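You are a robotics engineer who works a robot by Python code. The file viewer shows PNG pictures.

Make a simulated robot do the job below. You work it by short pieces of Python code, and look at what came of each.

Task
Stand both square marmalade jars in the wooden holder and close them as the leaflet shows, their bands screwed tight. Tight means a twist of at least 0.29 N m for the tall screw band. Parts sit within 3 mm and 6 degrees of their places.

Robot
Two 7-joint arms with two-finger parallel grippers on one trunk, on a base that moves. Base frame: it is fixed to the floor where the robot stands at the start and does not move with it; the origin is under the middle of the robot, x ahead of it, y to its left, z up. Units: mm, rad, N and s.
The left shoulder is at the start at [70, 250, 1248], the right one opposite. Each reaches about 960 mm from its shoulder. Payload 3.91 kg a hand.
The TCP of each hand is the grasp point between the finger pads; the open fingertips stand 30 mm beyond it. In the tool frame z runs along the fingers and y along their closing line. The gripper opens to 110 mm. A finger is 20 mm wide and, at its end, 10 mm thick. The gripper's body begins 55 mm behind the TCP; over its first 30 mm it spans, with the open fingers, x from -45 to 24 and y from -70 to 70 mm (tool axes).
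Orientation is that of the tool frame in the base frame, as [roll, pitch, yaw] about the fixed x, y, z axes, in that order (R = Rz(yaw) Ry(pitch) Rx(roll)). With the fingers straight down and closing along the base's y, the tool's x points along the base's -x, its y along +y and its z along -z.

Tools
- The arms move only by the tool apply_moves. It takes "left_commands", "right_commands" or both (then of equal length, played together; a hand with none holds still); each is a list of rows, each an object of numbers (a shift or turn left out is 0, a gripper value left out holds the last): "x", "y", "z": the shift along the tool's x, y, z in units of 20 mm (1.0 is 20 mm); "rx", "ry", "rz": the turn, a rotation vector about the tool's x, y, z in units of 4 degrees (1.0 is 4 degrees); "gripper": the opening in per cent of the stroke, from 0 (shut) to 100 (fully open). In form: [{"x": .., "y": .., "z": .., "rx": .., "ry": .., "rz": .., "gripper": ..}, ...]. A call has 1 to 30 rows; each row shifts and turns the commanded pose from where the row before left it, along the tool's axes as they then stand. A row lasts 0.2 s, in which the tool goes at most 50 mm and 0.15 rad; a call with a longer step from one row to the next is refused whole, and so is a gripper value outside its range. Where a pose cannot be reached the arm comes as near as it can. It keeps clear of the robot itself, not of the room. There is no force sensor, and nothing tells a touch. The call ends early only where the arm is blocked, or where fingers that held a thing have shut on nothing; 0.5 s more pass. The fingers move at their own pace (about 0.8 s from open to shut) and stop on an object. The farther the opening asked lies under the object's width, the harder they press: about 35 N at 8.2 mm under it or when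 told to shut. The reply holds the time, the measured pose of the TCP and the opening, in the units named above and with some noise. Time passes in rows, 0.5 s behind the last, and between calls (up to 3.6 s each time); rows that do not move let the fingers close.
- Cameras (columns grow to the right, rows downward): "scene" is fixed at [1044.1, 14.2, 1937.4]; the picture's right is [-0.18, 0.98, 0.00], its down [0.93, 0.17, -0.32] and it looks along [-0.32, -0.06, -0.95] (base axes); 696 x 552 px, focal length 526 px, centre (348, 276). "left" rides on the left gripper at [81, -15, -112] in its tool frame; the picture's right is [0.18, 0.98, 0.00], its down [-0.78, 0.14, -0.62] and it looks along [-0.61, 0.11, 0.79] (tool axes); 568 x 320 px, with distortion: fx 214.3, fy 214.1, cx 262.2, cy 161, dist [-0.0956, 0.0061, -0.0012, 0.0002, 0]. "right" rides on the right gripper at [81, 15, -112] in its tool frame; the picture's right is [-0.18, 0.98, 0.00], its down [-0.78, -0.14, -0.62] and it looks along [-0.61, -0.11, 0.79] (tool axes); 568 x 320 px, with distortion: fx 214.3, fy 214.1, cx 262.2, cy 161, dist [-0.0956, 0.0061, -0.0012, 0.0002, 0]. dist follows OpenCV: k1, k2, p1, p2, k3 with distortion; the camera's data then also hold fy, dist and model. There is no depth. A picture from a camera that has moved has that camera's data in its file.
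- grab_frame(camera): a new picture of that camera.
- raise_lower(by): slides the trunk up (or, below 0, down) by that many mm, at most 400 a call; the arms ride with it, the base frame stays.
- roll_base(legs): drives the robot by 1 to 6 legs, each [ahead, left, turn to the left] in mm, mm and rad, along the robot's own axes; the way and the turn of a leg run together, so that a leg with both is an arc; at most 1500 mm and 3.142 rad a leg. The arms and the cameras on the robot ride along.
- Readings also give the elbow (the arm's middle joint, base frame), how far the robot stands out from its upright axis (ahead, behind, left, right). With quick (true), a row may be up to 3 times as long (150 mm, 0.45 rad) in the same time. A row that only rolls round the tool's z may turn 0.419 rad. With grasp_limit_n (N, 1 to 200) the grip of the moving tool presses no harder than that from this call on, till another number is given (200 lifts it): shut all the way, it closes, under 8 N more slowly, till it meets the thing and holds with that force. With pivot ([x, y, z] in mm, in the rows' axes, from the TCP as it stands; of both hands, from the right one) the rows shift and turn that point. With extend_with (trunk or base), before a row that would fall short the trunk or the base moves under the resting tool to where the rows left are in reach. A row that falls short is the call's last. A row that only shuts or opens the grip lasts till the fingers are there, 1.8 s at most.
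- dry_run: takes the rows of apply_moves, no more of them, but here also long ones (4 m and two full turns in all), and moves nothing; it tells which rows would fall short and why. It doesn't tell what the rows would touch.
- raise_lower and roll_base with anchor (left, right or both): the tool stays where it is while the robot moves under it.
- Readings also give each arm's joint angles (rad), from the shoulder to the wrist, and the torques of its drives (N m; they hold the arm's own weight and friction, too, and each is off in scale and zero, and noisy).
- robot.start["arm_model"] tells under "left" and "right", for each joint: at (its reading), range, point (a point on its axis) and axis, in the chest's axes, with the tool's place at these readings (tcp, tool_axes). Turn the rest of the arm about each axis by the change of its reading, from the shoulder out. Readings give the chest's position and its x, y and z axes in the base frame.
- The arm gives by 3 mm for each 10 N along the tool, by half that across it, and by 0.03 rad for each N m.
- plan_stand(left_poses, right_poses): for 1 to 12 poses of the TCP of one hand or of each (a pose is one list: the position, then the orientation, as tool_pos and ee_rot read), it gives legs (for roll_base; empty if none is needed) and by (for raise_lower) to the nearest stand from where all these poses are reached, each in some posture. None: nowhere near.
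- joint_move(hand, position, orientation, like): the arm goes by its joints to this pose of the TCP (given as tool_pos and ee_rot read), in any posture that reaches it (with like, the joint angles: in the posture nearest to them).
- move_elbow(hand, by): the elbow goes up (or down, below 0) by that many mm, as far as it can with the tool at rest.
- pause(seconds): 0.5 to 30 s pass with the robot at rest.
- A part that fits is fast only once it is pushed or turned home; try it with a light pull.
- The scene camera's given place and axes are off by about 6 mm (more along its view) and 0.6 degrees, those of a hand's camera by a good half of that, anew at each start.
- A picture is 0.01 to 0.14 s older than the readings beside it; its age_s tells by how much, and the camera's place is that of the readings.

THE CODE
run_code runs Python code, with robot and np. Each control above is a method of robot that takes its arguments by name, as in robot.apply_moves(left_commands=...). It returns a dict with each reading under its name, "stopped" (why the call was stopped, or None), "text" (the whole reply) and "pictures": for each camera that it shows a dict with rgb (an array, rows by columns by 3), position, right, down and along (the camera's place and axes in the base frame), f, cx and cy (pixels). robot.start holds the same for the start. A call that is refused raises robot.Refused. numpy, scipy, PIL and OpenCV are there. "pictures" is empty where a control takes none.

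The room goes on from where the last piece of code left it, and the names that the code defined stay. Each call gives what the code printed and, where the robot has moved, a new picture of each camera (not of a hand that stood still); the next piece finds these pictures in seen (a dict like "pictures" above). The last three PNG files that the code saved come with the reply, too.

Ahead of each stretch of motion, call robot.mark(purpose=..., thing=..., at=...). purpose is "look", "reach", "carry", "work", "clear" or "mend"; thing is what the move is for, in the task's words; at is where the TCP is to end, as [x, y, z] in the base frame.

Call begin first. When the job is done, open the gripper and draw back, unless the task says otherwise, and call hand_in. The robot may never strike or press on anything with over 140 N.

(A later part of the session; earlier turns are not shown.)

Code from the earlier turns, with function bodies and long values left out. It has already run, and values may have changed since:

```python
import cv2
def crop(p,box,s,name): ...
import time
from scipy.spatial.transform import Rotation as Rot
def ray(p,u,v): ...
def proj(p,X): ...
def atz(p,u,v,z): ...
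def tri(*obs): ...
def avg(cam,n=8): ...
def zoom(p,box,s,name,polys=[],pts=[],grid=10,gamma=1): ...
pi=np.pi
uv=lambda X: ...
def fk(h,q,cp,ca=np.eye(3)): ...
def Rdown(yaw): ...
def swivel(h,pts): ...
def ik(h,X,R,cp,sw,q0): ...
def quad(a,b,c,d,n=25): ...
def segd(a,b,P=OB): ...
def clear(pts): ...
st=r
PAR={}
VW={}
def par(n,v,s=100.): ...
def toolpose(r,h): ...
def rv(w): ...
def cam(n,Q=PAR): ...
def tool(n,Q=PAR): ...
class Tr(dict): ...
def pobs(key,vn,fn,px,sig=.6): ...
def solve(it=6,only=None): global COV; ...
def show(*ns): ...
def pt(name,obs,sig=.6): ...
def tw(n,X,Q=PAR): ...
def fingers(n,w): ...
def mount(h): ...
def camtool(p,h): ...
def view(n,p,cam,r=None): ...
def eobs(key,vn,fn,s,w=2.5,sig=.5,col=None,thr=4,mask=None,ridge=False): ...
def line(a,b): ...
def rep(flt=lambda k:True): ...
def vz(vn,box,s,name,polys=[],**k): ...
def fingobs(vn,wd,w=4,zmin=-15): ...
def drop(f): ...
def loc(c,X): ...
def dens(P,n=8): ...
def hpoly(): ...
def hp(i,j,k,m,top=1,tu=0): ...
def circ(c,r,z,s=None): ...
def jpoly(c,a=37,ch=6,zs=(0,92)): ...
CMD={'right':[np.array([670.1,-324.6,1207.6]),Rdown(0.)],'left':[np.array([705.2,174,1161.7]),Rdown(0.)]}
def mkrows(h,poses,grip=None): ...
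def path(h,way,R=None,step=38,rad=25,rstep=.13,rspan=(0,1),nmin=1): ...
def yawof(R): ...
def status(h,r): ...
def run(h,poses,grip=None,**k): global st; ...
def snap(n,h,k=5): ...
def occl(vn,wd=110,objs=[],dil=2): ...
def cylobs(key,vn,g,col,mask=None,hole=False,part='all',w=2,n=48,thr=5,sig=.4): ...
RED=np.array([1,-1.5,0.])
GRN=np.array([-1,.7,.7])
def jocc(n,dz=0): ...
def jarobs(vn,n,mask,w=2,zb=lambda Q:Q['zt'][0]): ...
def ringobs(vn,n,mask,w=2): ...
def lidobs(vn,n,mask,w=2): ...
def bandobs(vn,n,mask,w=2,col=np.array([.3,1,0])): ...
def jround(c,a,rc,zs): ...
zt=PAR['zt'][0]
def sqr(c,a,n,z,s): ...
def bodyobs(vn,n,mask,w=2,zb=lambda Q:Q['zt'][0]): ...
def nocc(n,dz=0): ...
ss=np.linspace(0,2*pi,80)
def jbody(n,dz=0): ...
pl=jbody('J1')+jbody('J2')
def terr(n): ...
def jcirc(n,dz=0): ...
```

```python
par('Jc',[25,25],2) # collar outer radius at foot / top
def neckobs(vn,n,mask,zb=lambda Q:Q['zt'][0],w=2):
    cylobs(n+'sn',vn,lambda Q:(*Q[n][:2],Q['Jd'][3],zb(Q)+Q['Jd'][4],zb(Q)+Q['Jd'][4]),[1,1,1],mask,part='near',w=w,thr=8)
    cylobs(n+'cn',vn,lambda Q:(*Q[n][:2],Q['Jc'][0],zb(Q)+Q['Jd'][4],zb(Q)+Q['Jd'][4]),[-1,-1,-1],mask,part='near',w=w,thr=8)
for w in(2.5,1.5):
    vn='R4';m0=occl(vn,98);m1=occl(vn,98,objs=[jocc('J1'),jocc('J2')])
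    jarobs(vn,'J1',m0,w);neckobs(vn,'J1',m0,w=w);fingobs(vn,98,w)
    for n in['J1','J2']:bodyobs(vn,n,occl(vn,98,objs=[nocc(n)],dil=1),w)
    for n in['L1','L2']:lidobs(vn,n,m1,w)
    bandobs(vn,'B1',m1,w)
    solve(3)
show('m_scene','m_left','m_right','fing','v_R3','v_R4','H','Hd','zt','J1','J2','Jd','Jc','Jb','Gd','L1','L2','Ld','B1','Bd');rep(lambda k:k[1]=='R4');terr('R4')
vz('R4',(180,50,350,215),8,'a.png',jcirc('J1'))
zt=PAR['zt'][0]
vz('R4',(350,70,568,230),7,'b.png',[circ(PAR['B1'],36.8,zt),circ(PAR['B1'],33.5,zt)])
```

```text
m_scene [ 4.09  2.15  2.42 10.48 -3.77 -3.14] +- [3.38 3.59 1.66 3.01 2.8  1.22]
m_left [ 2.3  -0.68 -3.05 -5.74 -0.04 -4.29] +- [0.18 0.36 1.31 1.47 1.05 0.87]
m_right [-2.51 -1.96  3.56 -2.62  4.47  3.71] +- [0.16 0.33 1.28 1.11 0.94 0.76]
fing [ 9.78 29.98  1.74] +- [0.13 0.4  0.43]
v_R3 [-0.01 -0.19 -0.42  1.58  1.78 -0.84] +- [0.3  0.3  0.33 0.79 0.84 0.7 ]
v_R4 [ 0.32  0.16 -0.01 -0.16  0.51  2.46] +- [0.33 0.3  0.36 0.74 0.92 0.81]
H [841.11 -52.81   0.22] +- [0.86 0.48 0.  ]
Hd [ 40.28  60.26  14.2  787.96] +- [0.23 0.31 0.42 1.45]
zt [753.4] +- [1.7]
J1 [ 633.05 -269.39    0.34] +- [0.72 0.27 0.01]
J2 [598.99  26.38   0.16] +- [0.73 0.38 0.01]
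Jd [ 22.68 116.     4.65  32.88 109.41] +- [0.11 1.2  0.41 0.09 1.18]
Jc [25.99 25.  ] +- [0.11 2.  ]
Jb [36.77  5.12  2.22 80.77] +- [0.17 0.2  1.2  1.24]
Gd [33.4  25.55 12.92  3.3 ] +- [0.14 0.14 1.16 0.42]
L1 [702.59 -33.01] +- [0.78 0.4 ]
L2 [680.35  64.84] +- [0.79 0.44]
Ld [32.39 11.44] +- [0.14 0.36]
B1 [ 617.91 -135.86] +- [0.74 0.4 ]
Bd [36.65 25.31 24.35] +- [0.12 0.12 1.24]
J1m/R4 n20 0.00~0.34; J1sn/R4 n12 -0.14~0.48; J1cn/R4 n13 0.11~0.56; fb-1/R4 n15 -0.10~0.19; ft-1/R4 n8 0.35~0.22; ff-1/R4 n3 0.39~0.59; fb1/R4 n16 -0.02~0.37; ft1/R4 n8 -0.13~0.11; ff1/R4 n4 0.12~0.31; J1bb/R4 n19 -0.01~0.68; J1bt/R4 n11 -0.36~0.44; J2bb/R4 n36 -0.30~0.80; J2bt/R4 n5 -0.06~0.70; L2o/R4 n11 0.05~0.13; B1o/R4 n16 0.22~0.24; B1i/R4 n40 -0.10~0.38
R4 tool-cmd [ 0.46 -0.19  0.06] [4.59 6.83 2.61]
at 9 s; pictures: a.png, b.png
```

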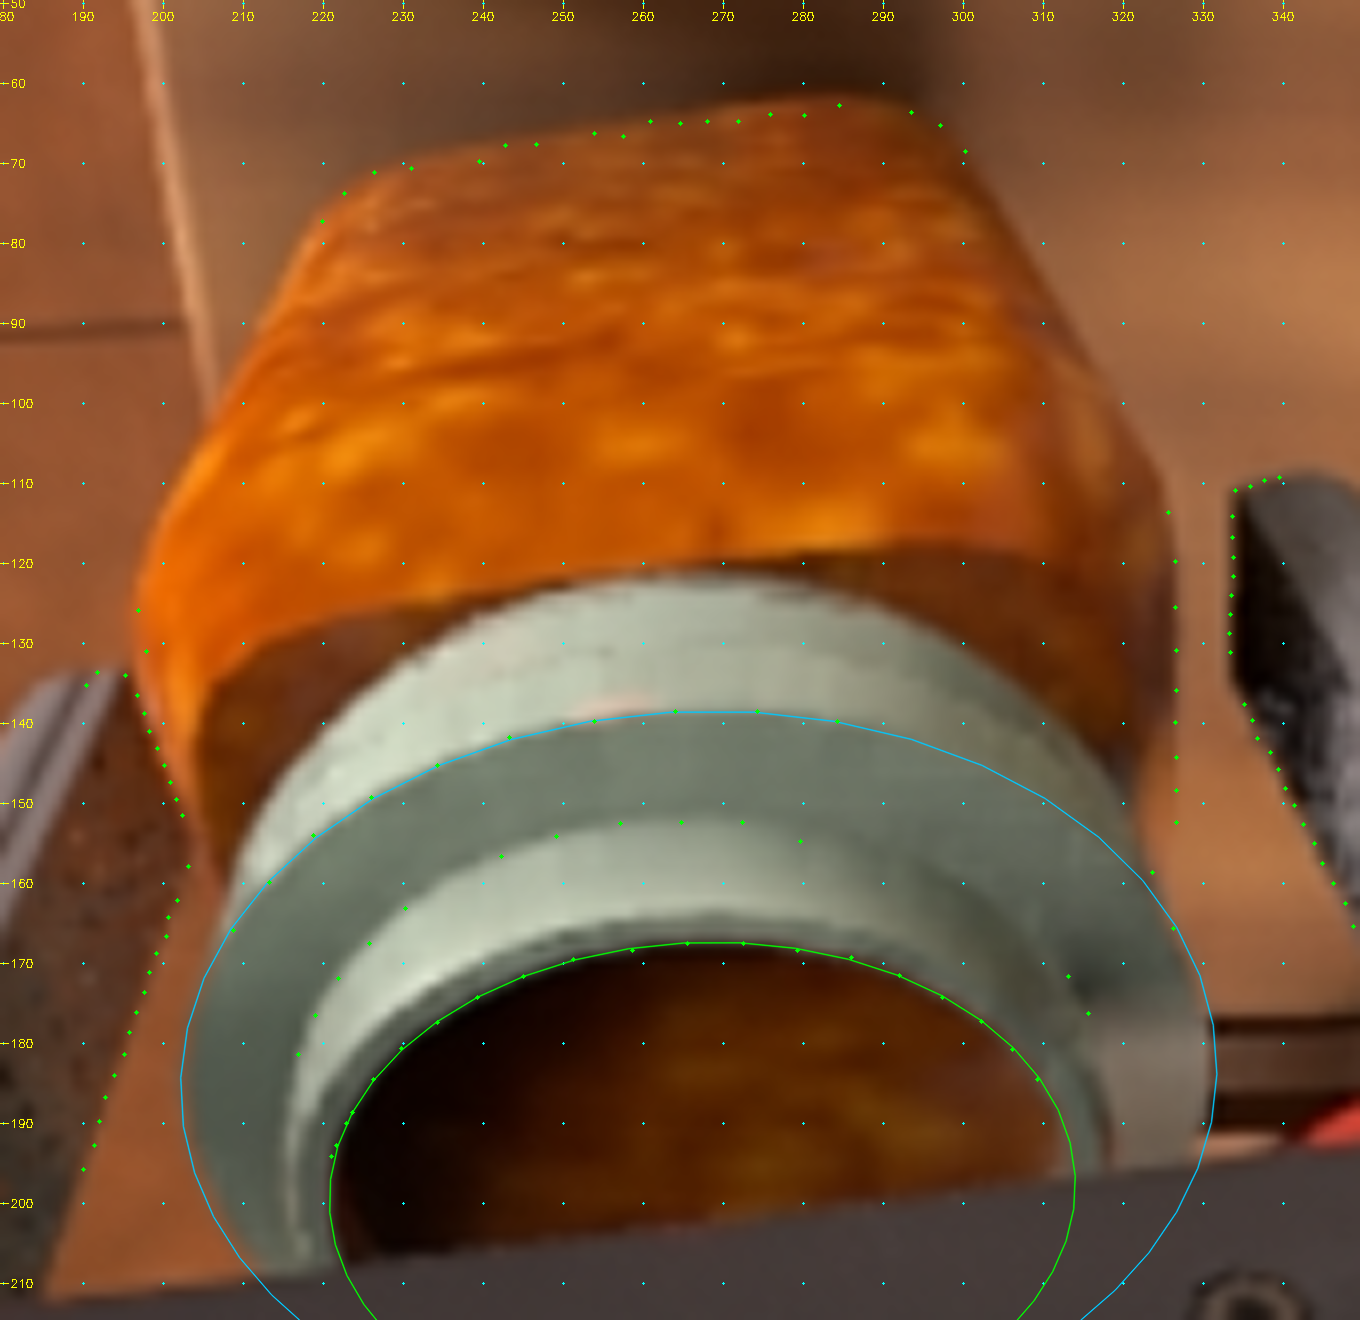

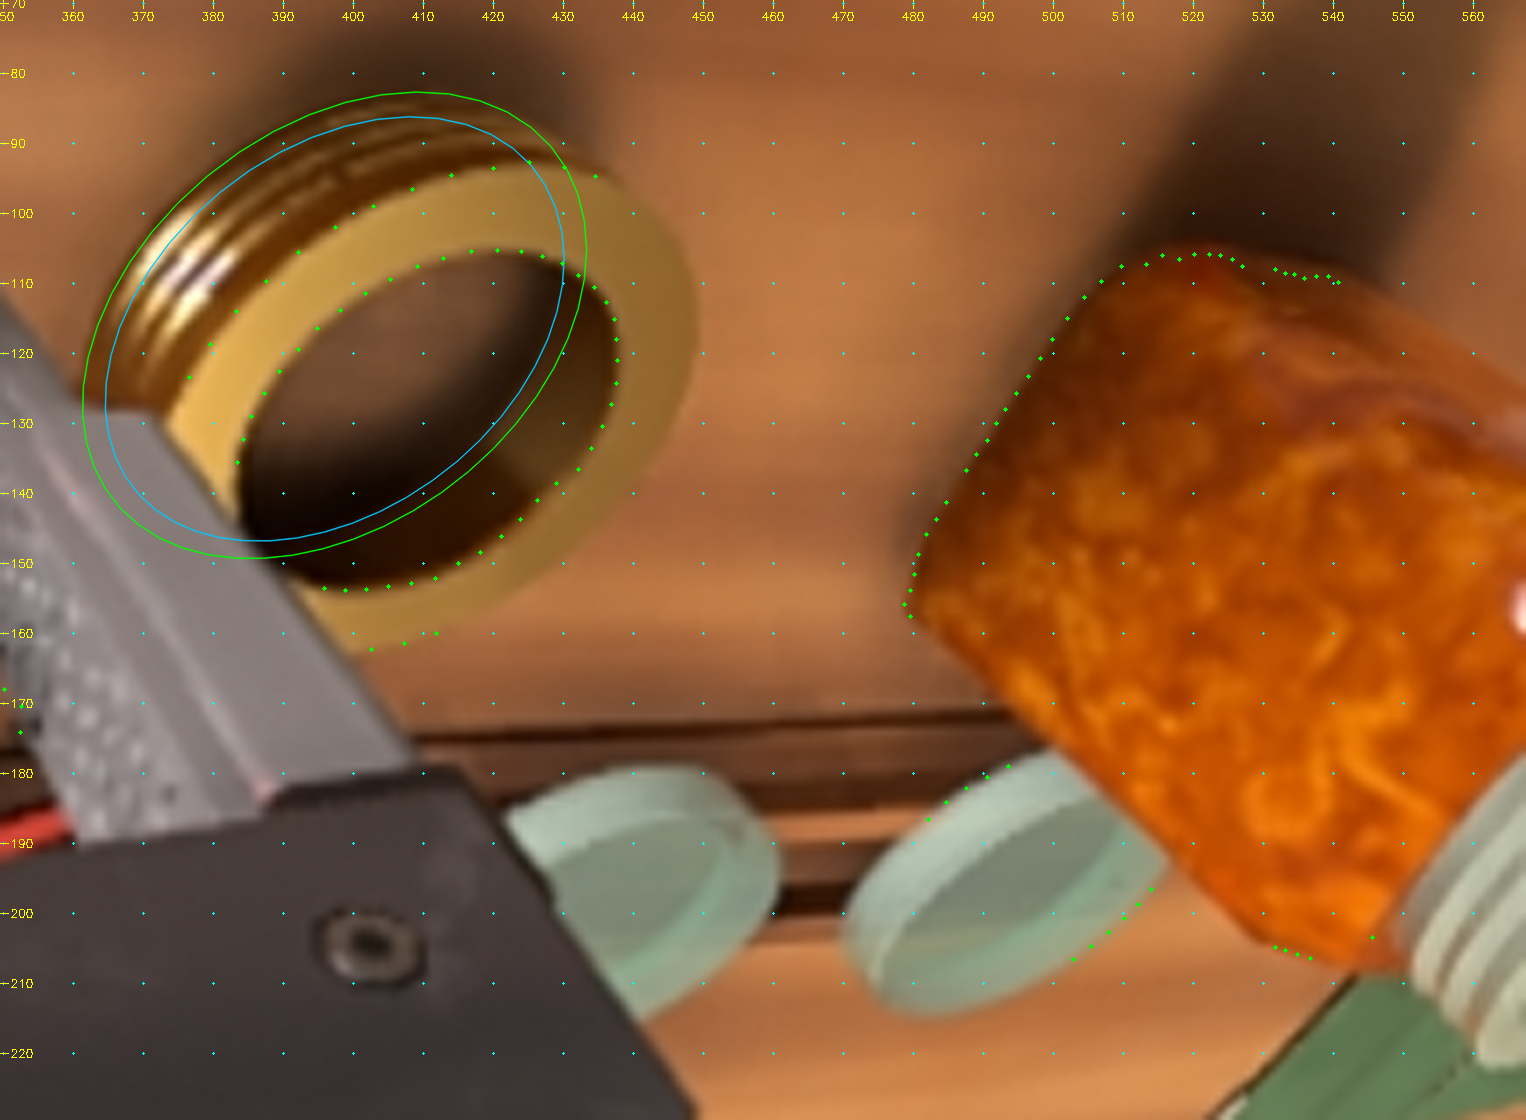

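```python
def hold(h,n=1): return [(CMD[h][0].copy(),CMD[h][1].copy())]*n
r=run('right',hold('right'),grip=0)
assert 66<r['right_gripper_width']<80
pk=lambda s:loc(PAR['H'],[0,s*PAR['Hd'][1],0])[0]
P1=pk(-1);print(P1,PAR['H'][2])
robot.mark(purpose='carry',thing='square marmalade jar',at=[float(P1[0]),float(P1[1]),837])
c=CMD['right'][0]
r=run('right',path('right',[c+[0,0,62],P1+[0,0,893],P1+[0,0,882]],Rdown(PAR['H'][2]),step=34,rad=40,rspan=(.15,.9)))
snap('R5','right');terr('R5');snap('S5','scene')
vz('R5',(100,0,568,230),3.4,'a.png',hpoly(),grid=20)
vz('S5',(260,290,410,400),9,'b.png',hpoly())
```

```text
right t 10.0 stopped None | cmd [ 633.8 -269.1  831. ] 0.38 err [ 1.2 -0.7  0.4] mrad [-2.41  4.42  0.59] grip 76.8
   q [0.531, 0.885, -1.218, 1.806, -2.306, 1.257, -2.599] tau [10.15, 12.38, 8.05, 5.43, -0.05, -0.17, 0.06] swivel -0.16 clear 125 chest [204.4, 9.2, 1378.2]
[ 854.16 -111.64    0.  ] 0.21831985577733795
right t 13.9 stopped None | cmd [ 854.16 -111.64  882.  ] 0.218 err [ 0.74 -0.46  1.  ] mrad [ 1.88  3.49 -1.73] grip 76.8
   q [0.878, 0.321, -1.161, 1.152, -2.224, 1.433, -2.618] tau [19.47, 0.48, 8.86, 6.52, 0.06, 0.4, -0.06] swivel -0.49 clear 188 chest [205.9, 11.8, 1377.7]
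R5 tool-cmd [ 0.79 -0.76  0.65] [ 1.78  4.26 -1.79]
at 14 s; pictures: scene, right, a.png, b.png
```

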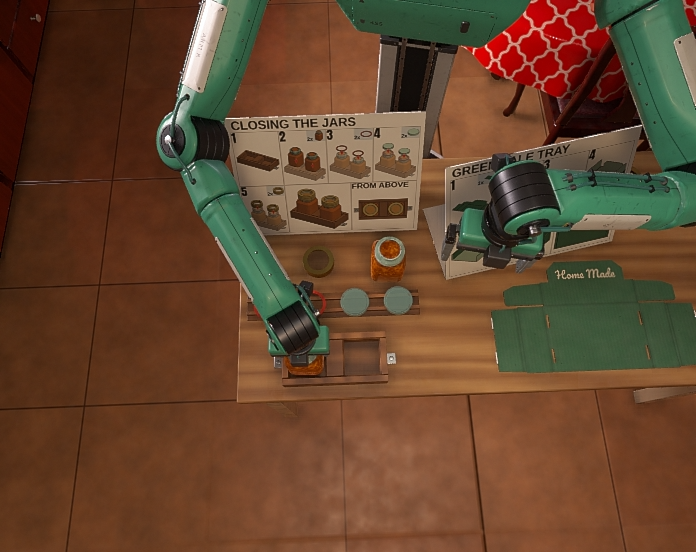

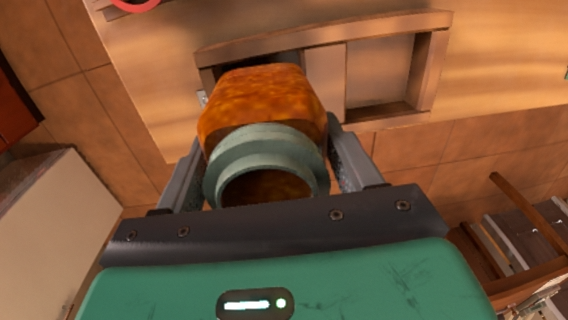

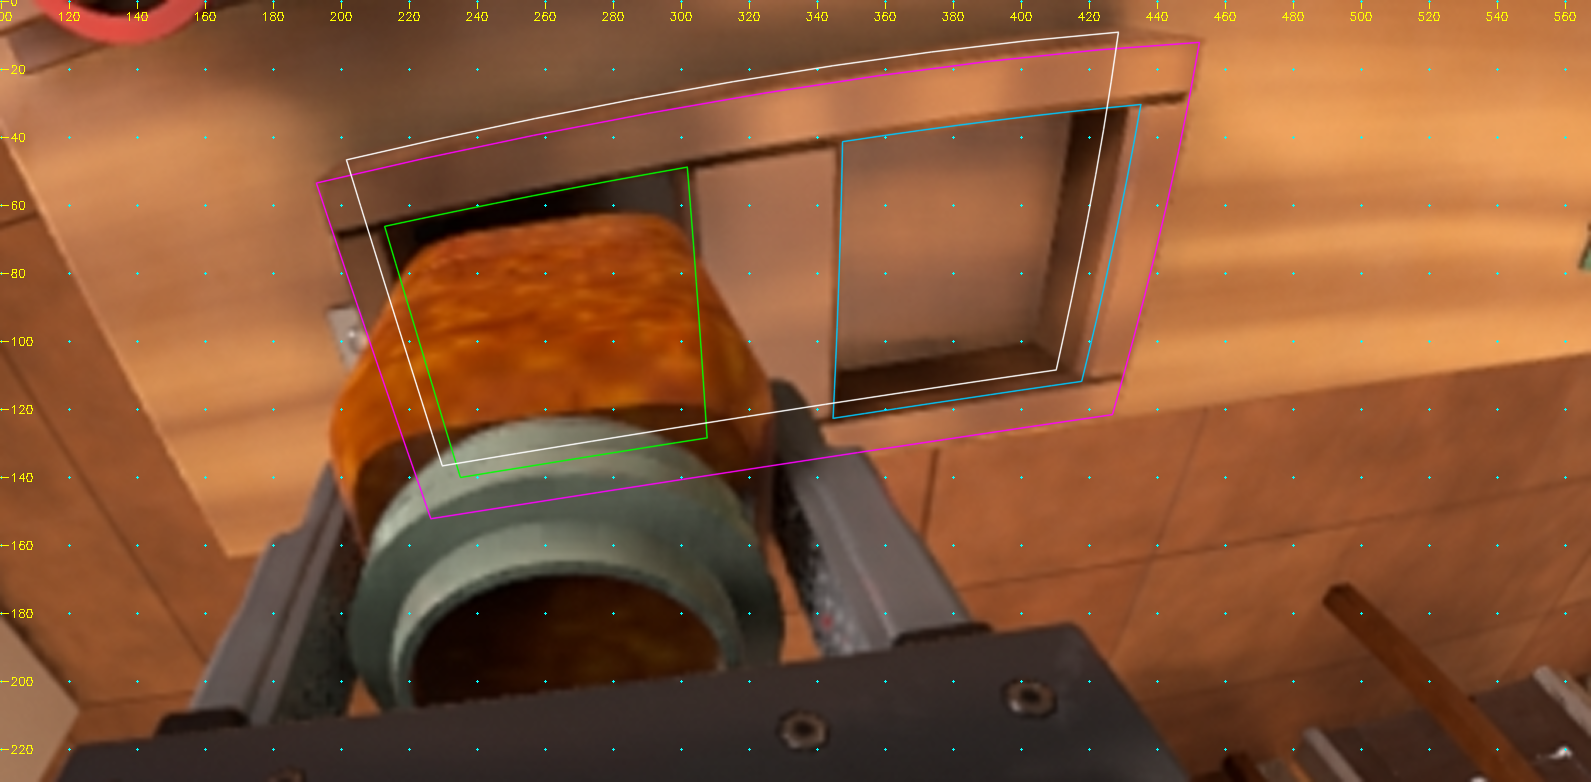

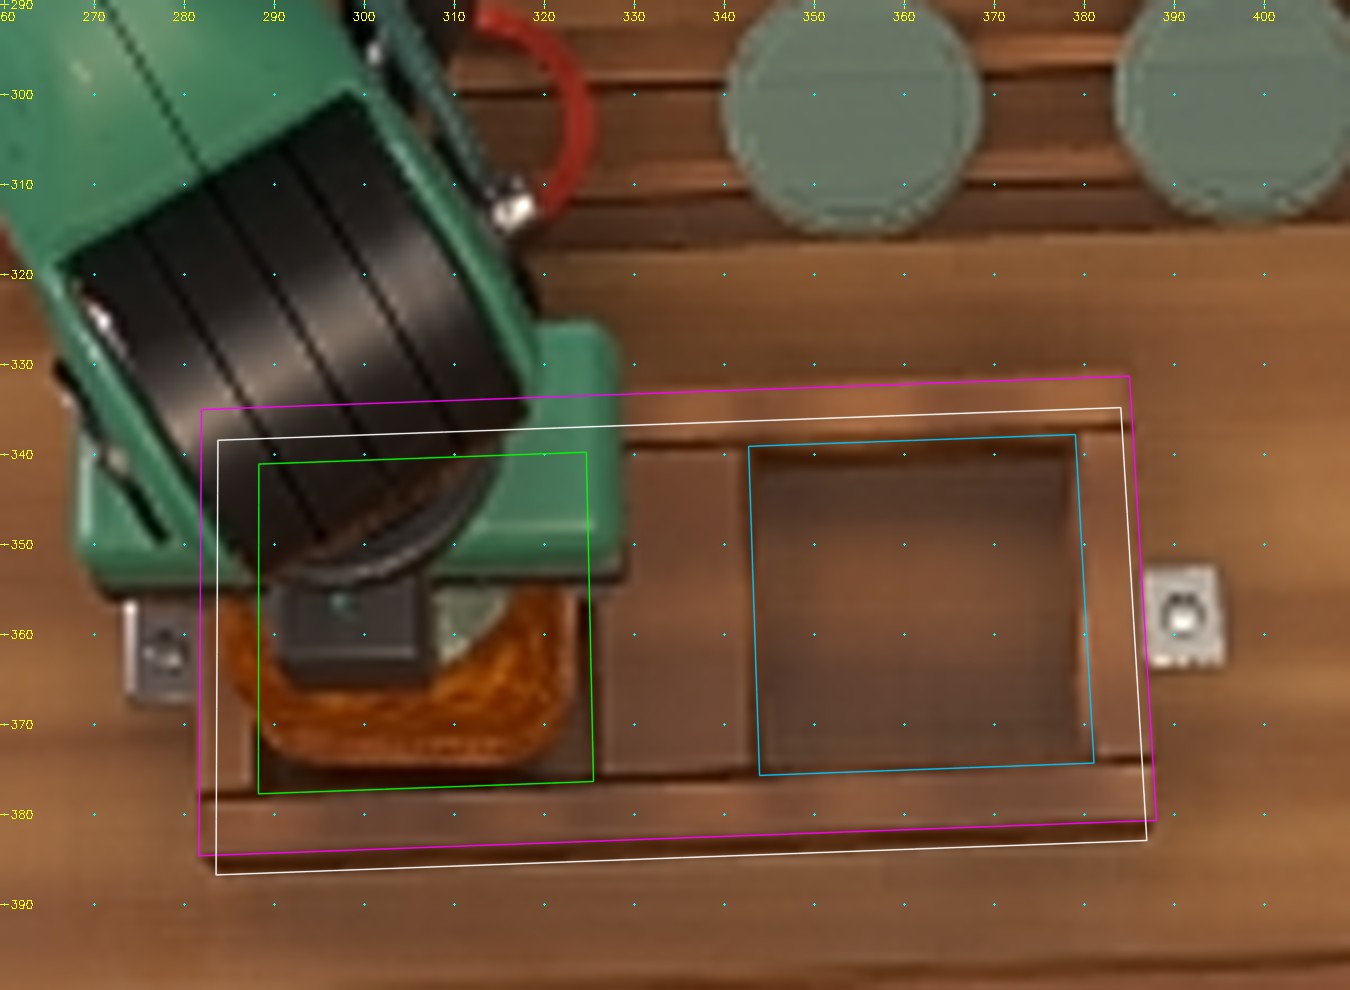

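```python
par('Hp',[39,41.3,6,3],[2,2,5,2]) # inner half, chamfer-top half, floor height, chamfer depth
def hpoly2():
    a,b,f,cd=PAR['Hp'];p=PAR['Hd'][1];z=PAR['Hd'][3];zt=PAR['zt'][0]
    return [loc(PAR['H'],dens([[-a,s*p-a,z],[a,s*p-a,z],[a,s*p+a,z],[-a,s*p+a,z]])) for a,z in[(a,zt+f),(b,z)] for s in(-1,1)]
vz('R5',(280,0,460,140),8,'a.png',gamma=.7)
vz('R5',(185,35,315,115),11,'b.png',gamma=.6)
```

```text
at 14 s; pictures: a.png, b.png
```

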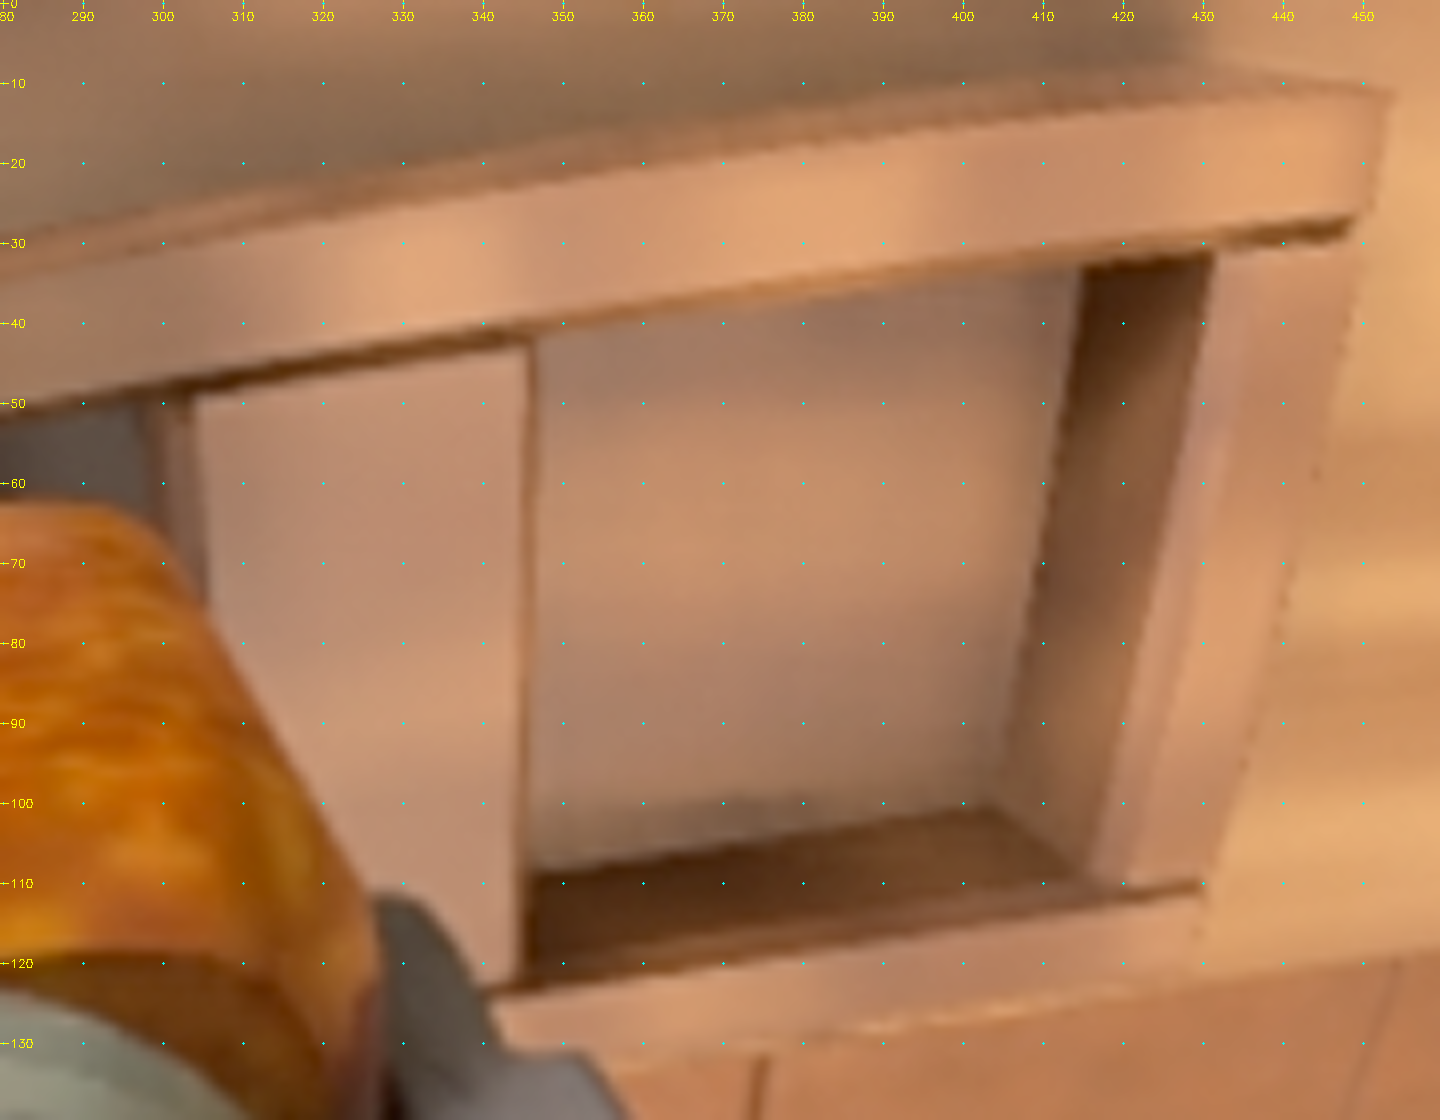

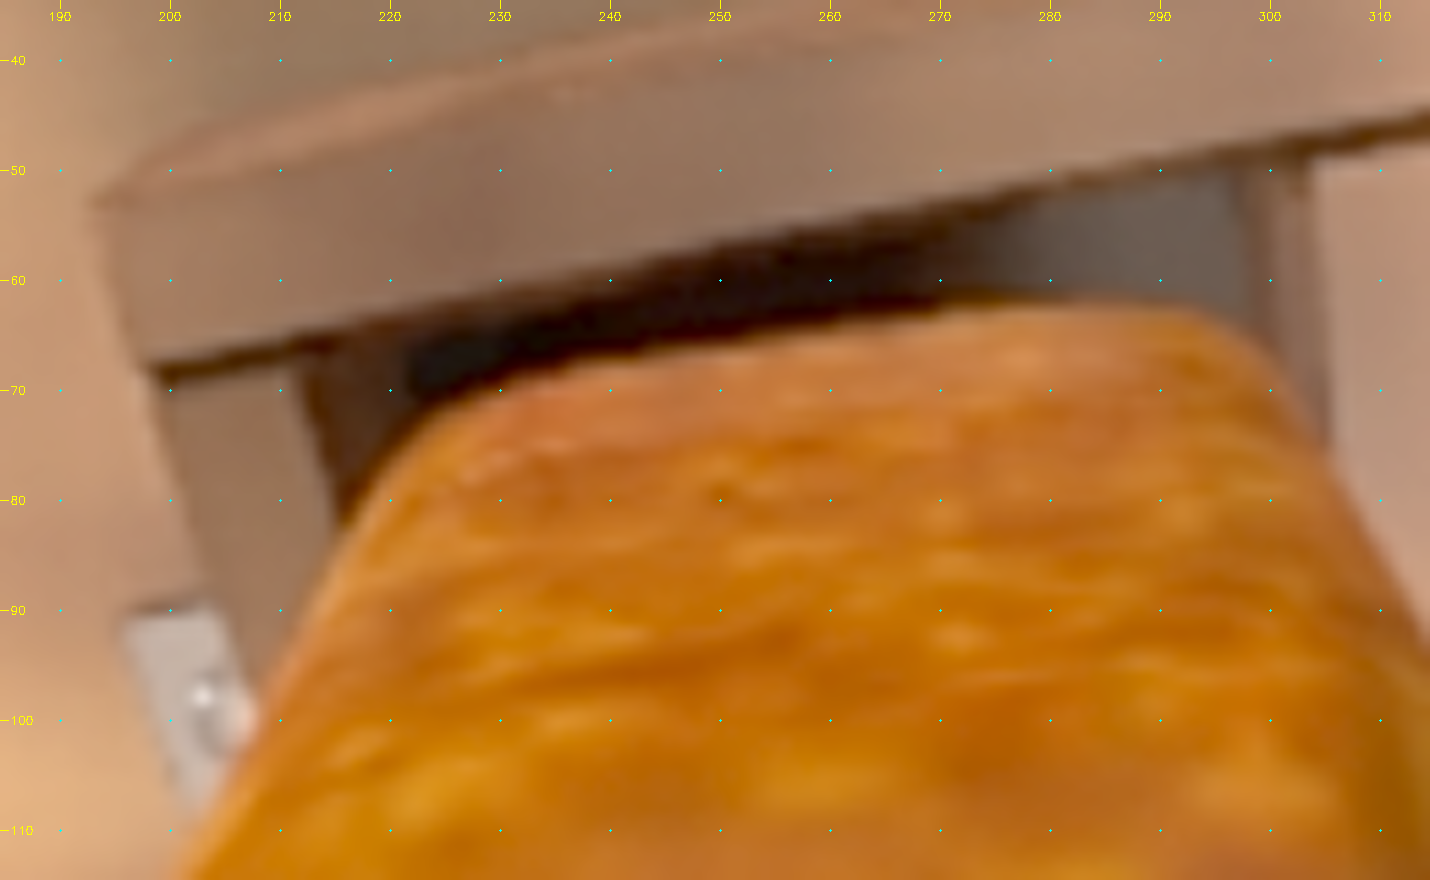

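```python
def hq(i,j,k,lv):
    def f(Q):
        a,b,fl,cd=Q['Hp'];w,z={'top':(b,Q['Hd'][3]),'ch':(a,Q['Hd'][3]-cd),'fl':(a,Q['zt'][0]+fl)}[lv]
        return loc(Q['H'],[i*w,j*Q['Hd'][1]+k*w,z])
    return f
def hedges(vn,L,mask,w=1.5):
    for nm,a,b,col in L: eobs('h'+nm,vn,line(hq(*a),hq(*b)),np.linspace(.08,.92,12),w,.4,[col]*3,3,mask)
# normal points to the right of travel, seen from above
HL=[('n1',(-1,-1,-1,'top'),(-1,-1,1,'top'),-1),('nm',(-1,-1,1,'top'),(-1,1,-1,'top'),-1),('n2',(-1,1,-1,'top'),(-1,1,1,'top'),-1),
('f2',(1,1,-1,'top'),(1,1,1,'top'),1),('f2b',(1,1,-1,'fl'),(1,1,1,'fl'),-1),('f2c',(1,1,-1,'ch'),(1,1,1,'ch'),1),
('l2',(-1,1,-1,'top'),(1,1,-1,'top'),1),('r1',(-1,-1,1,'top'),(-.4,-1,1,'top'),-1),('l1',(-1,-1,-1,'top'),(-.6,-1,-1,'top'),1),
('r2b',(-.9,1,1,'fl'),(.5,1,1,'fl'),1),('r2c',(-1,1,1,'ch'),(1,1,1,'ch'),-1)]
for k,px in {(-1,1,1,1,1,1):(453.5,10.8),(-1,-1,-1,-1,1,1):(192.8,53),(1,1,1,1,1,1):(428.3,121.5)}.items():pobs('hp'+str(k),'R5',hp(*k),px)
pobs('hq1','R5',hq(1,1,1,'top'),(420,112.3));pobs('hq2','R5',hq(1,1,1,'fl'),(404,100));pobs('hq3','R5',hq(1,1,1,'ch'),(416,109))
pt('sL',[('R5',204.5,99)],1);pt('tc',[('R5',166.5,163.5)],1)
drop(lambda k:k[0][:2]=='hp' and k[0].count(',')==3 and False)
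par('I1',[0,0,78],10)
def inhand(key,vn,g,col,s,mask=None,w=2,thr=6,sig=.4):
    """g(Q)->(x,y,r,z) in tool axes; s=0 is toward the camera"""
    def fn(Q,s):
        x,y,r,z=g(Q);return tw(vn,np.c_[x+r*np.cos(s),y-r*np.sin(s),z+0*s],Q)
    return eobs(key,vn,fn,s,w,sig,col,thr,mask)
def heldjar(vn,n,w):
    m=occl(vn,110);s=np.linspace(-1.5,1.2,22)
    inhand(n+'m',vn,lambda Q:(*Q[n][:2],Q['Jd'][0],Q[n][2]-Q['Jd'][1]),[1,1,1],s,m,w)
    s=np.linspace(-1.1,.9,16)
    inhand(n+'s',vn,lambda Q:(*Q[n][:2],Q['Jd'][3],Q[n][2]-Q['Jd'][4]),[1,1,1],s,m,w)
    inhand(n+'c',vn,lambda Q:(*Q[n][:2],Q['Jc'][0],Q[n][2]-Q['Jd'][4]),[-1,-1,-1],s,m,w)
for w in(3,2,1.5):
    hedges('R5',HL,None,w);heldjar('R5','I1',w);ringobs('R5','G1',None,w);solve(3)
show('m_right','v_R5','H','Hd','Hp','zt','I1','Jd','G1','Gd');rep(lambda k:k[1]=='R5');terr('R5');print(PAR['H'][2],pk(-1),tw('R5',PAR['I1']))
t,R=tool('R4');print('before grip',(np.r_[PAR['J1'][:2],PAR['zt']+116]-t)@R,(np.r_[PAR['J1'][:2],PAR['zt']]-t)@R)
vz('R5',(180,0,460,215),5.5,'a.png',hpoly2(),gamma=.7)
```

```text
m_right [-2.42 -1.99  3.44 -2.87  3.92  3.65] +- [0.14 0.32 1.26 1.01 0.85 0.72]
v_R5 [-0.1   0.24  0.33 -0.24 -0.83 -0.54] +- [0.35 0.34 0.41 0.92 0.95 0.86]
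H [841.13 -52.75   0.22] +- [0.76 0.36 0.  ]
Hd [ 40.26  60.27  14.51 788.31] +- [0.23 0.16 0.31 1.3 ]
Hp [38.48 42.25  6.94  2.62] +- [0.76 0.12 1.72 1.19]
zt [753.35] +- [1.6]
I1 [ 0.83  0.26 78.01] +- [0.73 0.16 1.62]
Jd [ 22.72 116.05   4.76  32.91 109.33] +- [0.1  1.11 0.39 0.08 1.1 ]
G1 [ 746.93 -228.01] +- [0.73 0.31]
Gd [33.36 25.66 12.75  3.44] +- [0.11 0.11 1.08 0.37]
hn1/R5 n12 -0.01~0.23; hnm/R5 n12 -0.13~0.16; hn2/R5 n12 0.02~0.16; hf2/R5 n12 0.04~0.18; hf2b/R5 n12 0.05~0.29; hf2c/R5 n12 0.02~0.20; hl2/R5 n12 -0.05~0.38; hr1/R5 n12 0.01~0.13; hl1/R5 n12 -0.02~0.35; hr2b/R5 n12 -0.01~0.17; hr2c/R5 n12 0.01~0.17; I1m/R5 n19 0.04~0.16; I1s/R5 n10 -0.03~0.26; I1c/R5 n11 0.02~0.16; G1o/R5 n12 0.07~0.33; G1i/R5 n5 -0.13~0.15
R5 tool-cmd [ 0.74 -0.82  0.62] [ 1.44  4.2  -2.39]
0.22214578643443045 [ 854.41 -111.54    0.  ] [[ 853.7  -112.28  804.62]]
before grip [  1.29   0.66 -38.31] [ 0.76 -0.12 77.69]
at 14 s; pictures: a.png
```

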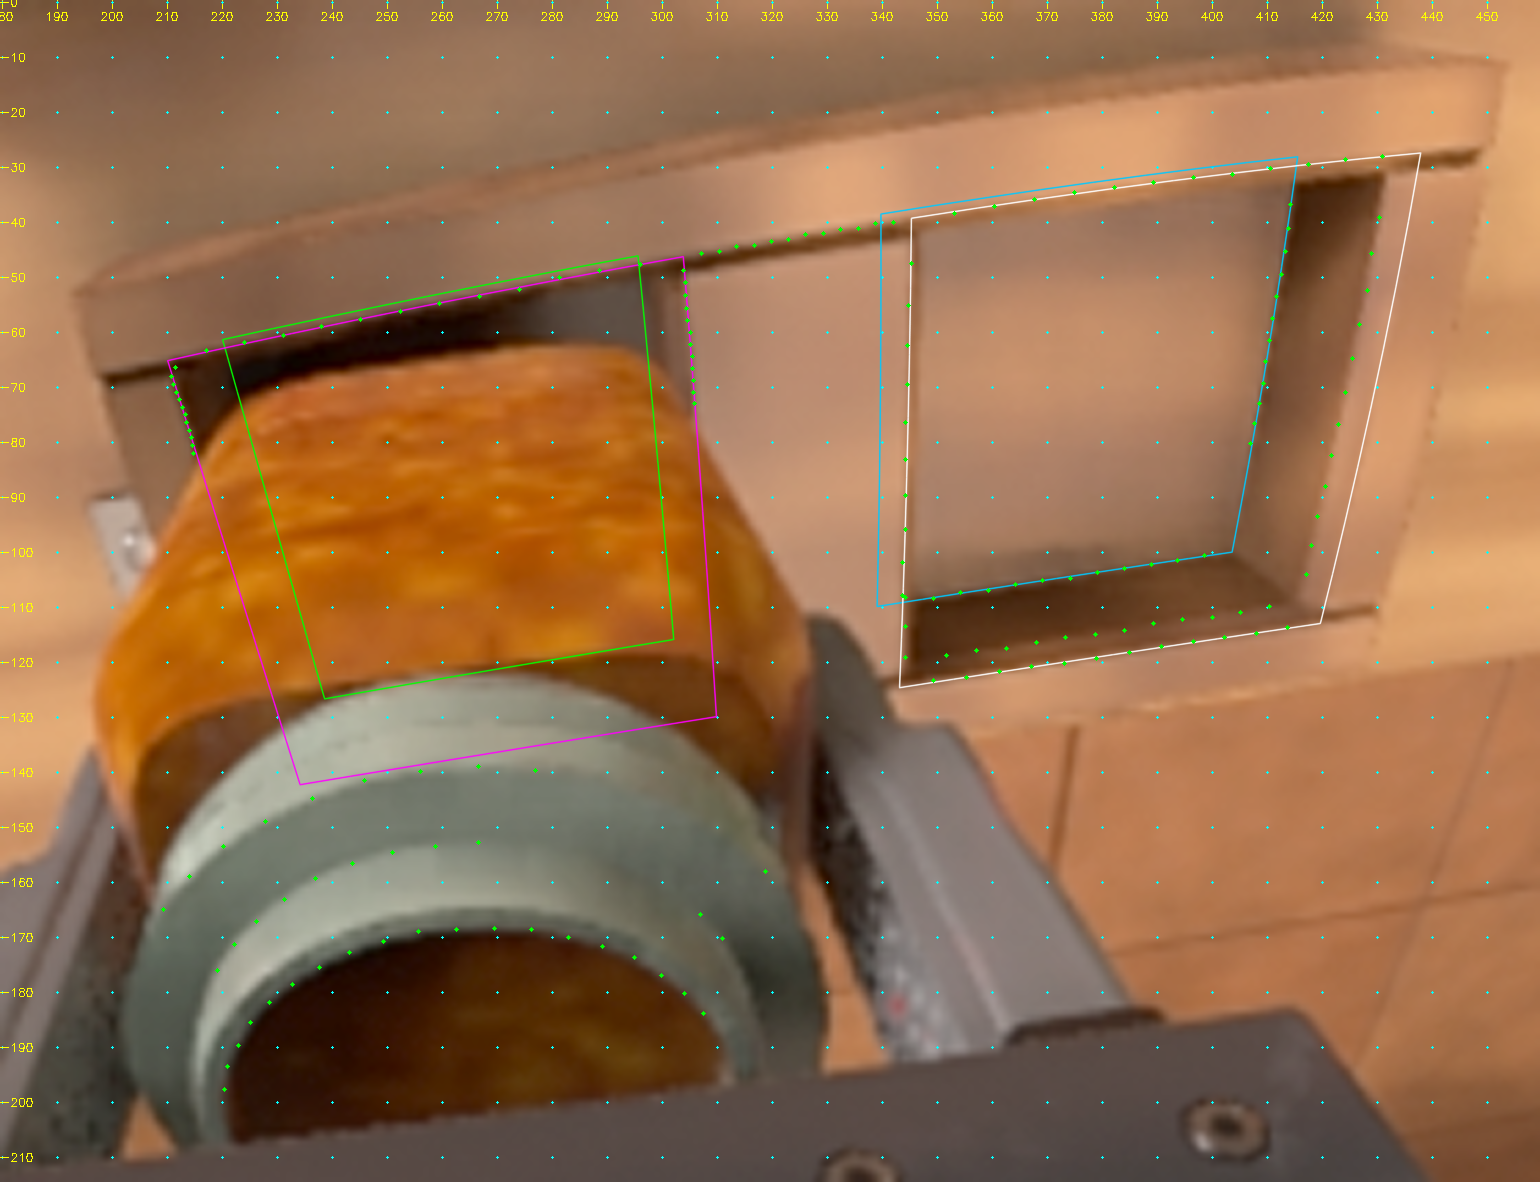

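```python
def jac(h,r):
    q=np.array(r[h+'_joint angles']);cp=np.array(r['chest position']);p0,Ra,_=fk(h,q,cp,r['chest axes']);J=[]
    for i in range(7):
        q2=q.copy();q2[i]+=1e-5;p,R,_=fk(h,q2,cp,r['chest axes']);J.append(np.r_[(p-p0)/1e3,Rot.from_matrix(R@Ra.T).as_rotvec()]/1e-5)
    return np.array(J)
def force(h,ra,rb):
    J=jac(h,rb);d=np.array(rb[h+'_joint torques'])-ra[h+'_joint torques'];w=1/np.array([.7,.7,.5,.4,.2,.2,.06])
    return -np.linalg.lstsq(J[:,:3]*w[:,None],d*w,rcond=None)[0]
ra=st
r=run('right',path('right',[[854.7,-110.9,868],[854.7,-110.9,836.5]],Rdown(.224),step=10,rspan=(0,.3)))
print(force('right',ra,r))
snap('R6','right');terr('R6')
vz('R6',(150,0,520,215),4,'a.png',hpoly2()+[tw('R6',np.c_[PAR['I1'][0]+22.7*np.cos(ss),PAR['I1'][1]+22.7*np.sin(ss),0*ss+PAR['I1'][2]-116])],gamma=.7)
```

```text
right t 15.6 stopped None | cmd [ 854.7 -110.9  836.5] 0.224 err [0.7 0.1 3.1] mrad [-1.25  2.79  0.59] grip 76.8
   q [0.853, 0.278, -1.19, 1.035, -2.238, 1.342, -2.665] tau [18.45, -0.78, 7.78, 6.22, 0.18, 0.1, 0.01] swivel -0.48 clear 181 chest [205.5, 11.9, 1377.8]
[-0.91 -1.69  3.42]
R6 tool-cmd [ 1.18 -0.4   3.02] [-1.28  3.56  0.36]
at 16 s; pictures: scene, right, a.png
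```

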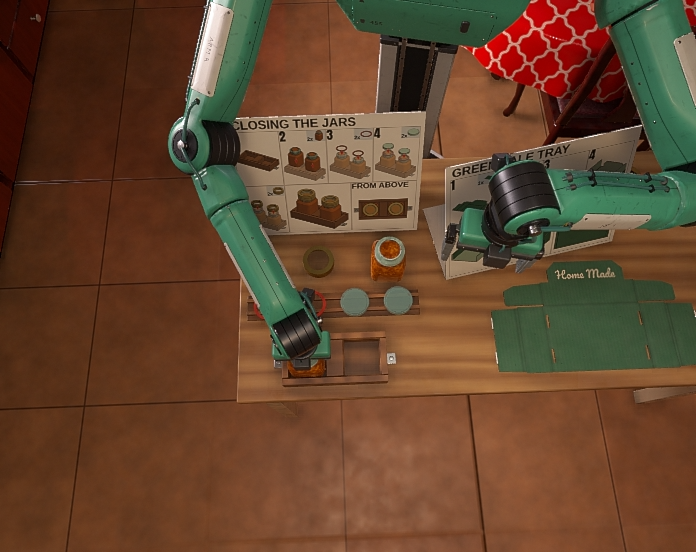

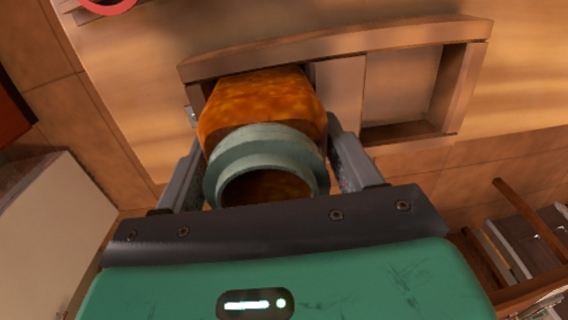

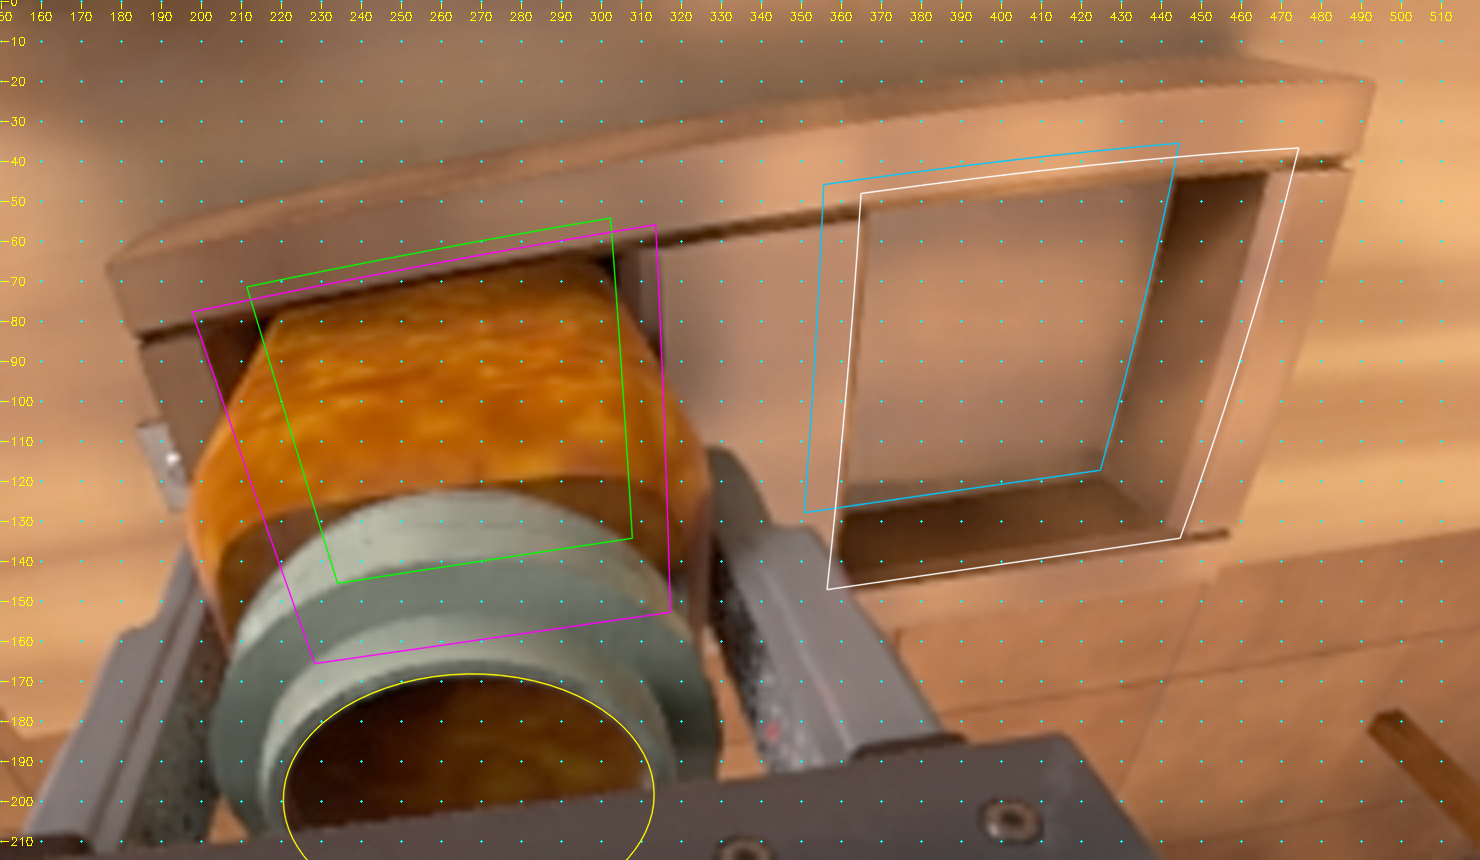

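```python
robot.mark(purpose='clear',thing='square marmalade jar',at=[854.7,-110.9,925])
r=run('right',hold('right'),grip=98)
robot.mark(purpose='reach',thing='second square marmalade jar',at=[599,26.4,831])
c=CMD['right'][0]
r=run('right',path('right',[[c[0],c[1],938],[599,26.4,932],[599,26.4,915]],Rdown(.165),step=42,rad=22,rspan=(.25,.9)))
snap('R7','right');terr('R7');snap('S7','scene')
vz('R7',(100,0,568,230),3.4,'a.png',jbody('J2')+jcirc('J2'),grid=20)
par('K1',[*pk(-1)[:2],.222],[3,3,.05])
vz('S7',(260,290,410,400),9,'b.png',hpoly2()[2:]+jcirc('K1',8))
```

```text
right t 16.4 stopped None | cmd [ 854.7 -110.9  836.5] 0.224 err [ 1.4 -0.8  2.5] mrad [-1.69  4.74  0.59] grip 97.8
   q [0.853, 0.274, -1.192, 1.026, -2.236, 1.34, -2.669] tau [16.03, 1.19, 6.52, 4.98, -0.11, 0.34, 0.01] swivel -0.48 clear 182 chest [206.1, 11.8, 1378.0]
right t 19.5 stopped None | cmd [599.   26.4 915. ] 0.165 err [1.6 0.7 2. ] mrad [-3.38 -1.58  1.59] grip 97.8
   q [0.695, 0.293, -1.37, 1.838, -2.405, 1.679, -1.901] tau [11.7, -2.57, 6.61, 7.09, 0.03, 0.26, -0.08] swivel -0.64 clear 117 chest [204.1, 12.5, 1378.6]
R7 tool-cmd [1.23 0.06 1.53] [-2.33 -2.35  1.4 ]
at 19 s; pictures: scene, right, a.png, b.png
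```

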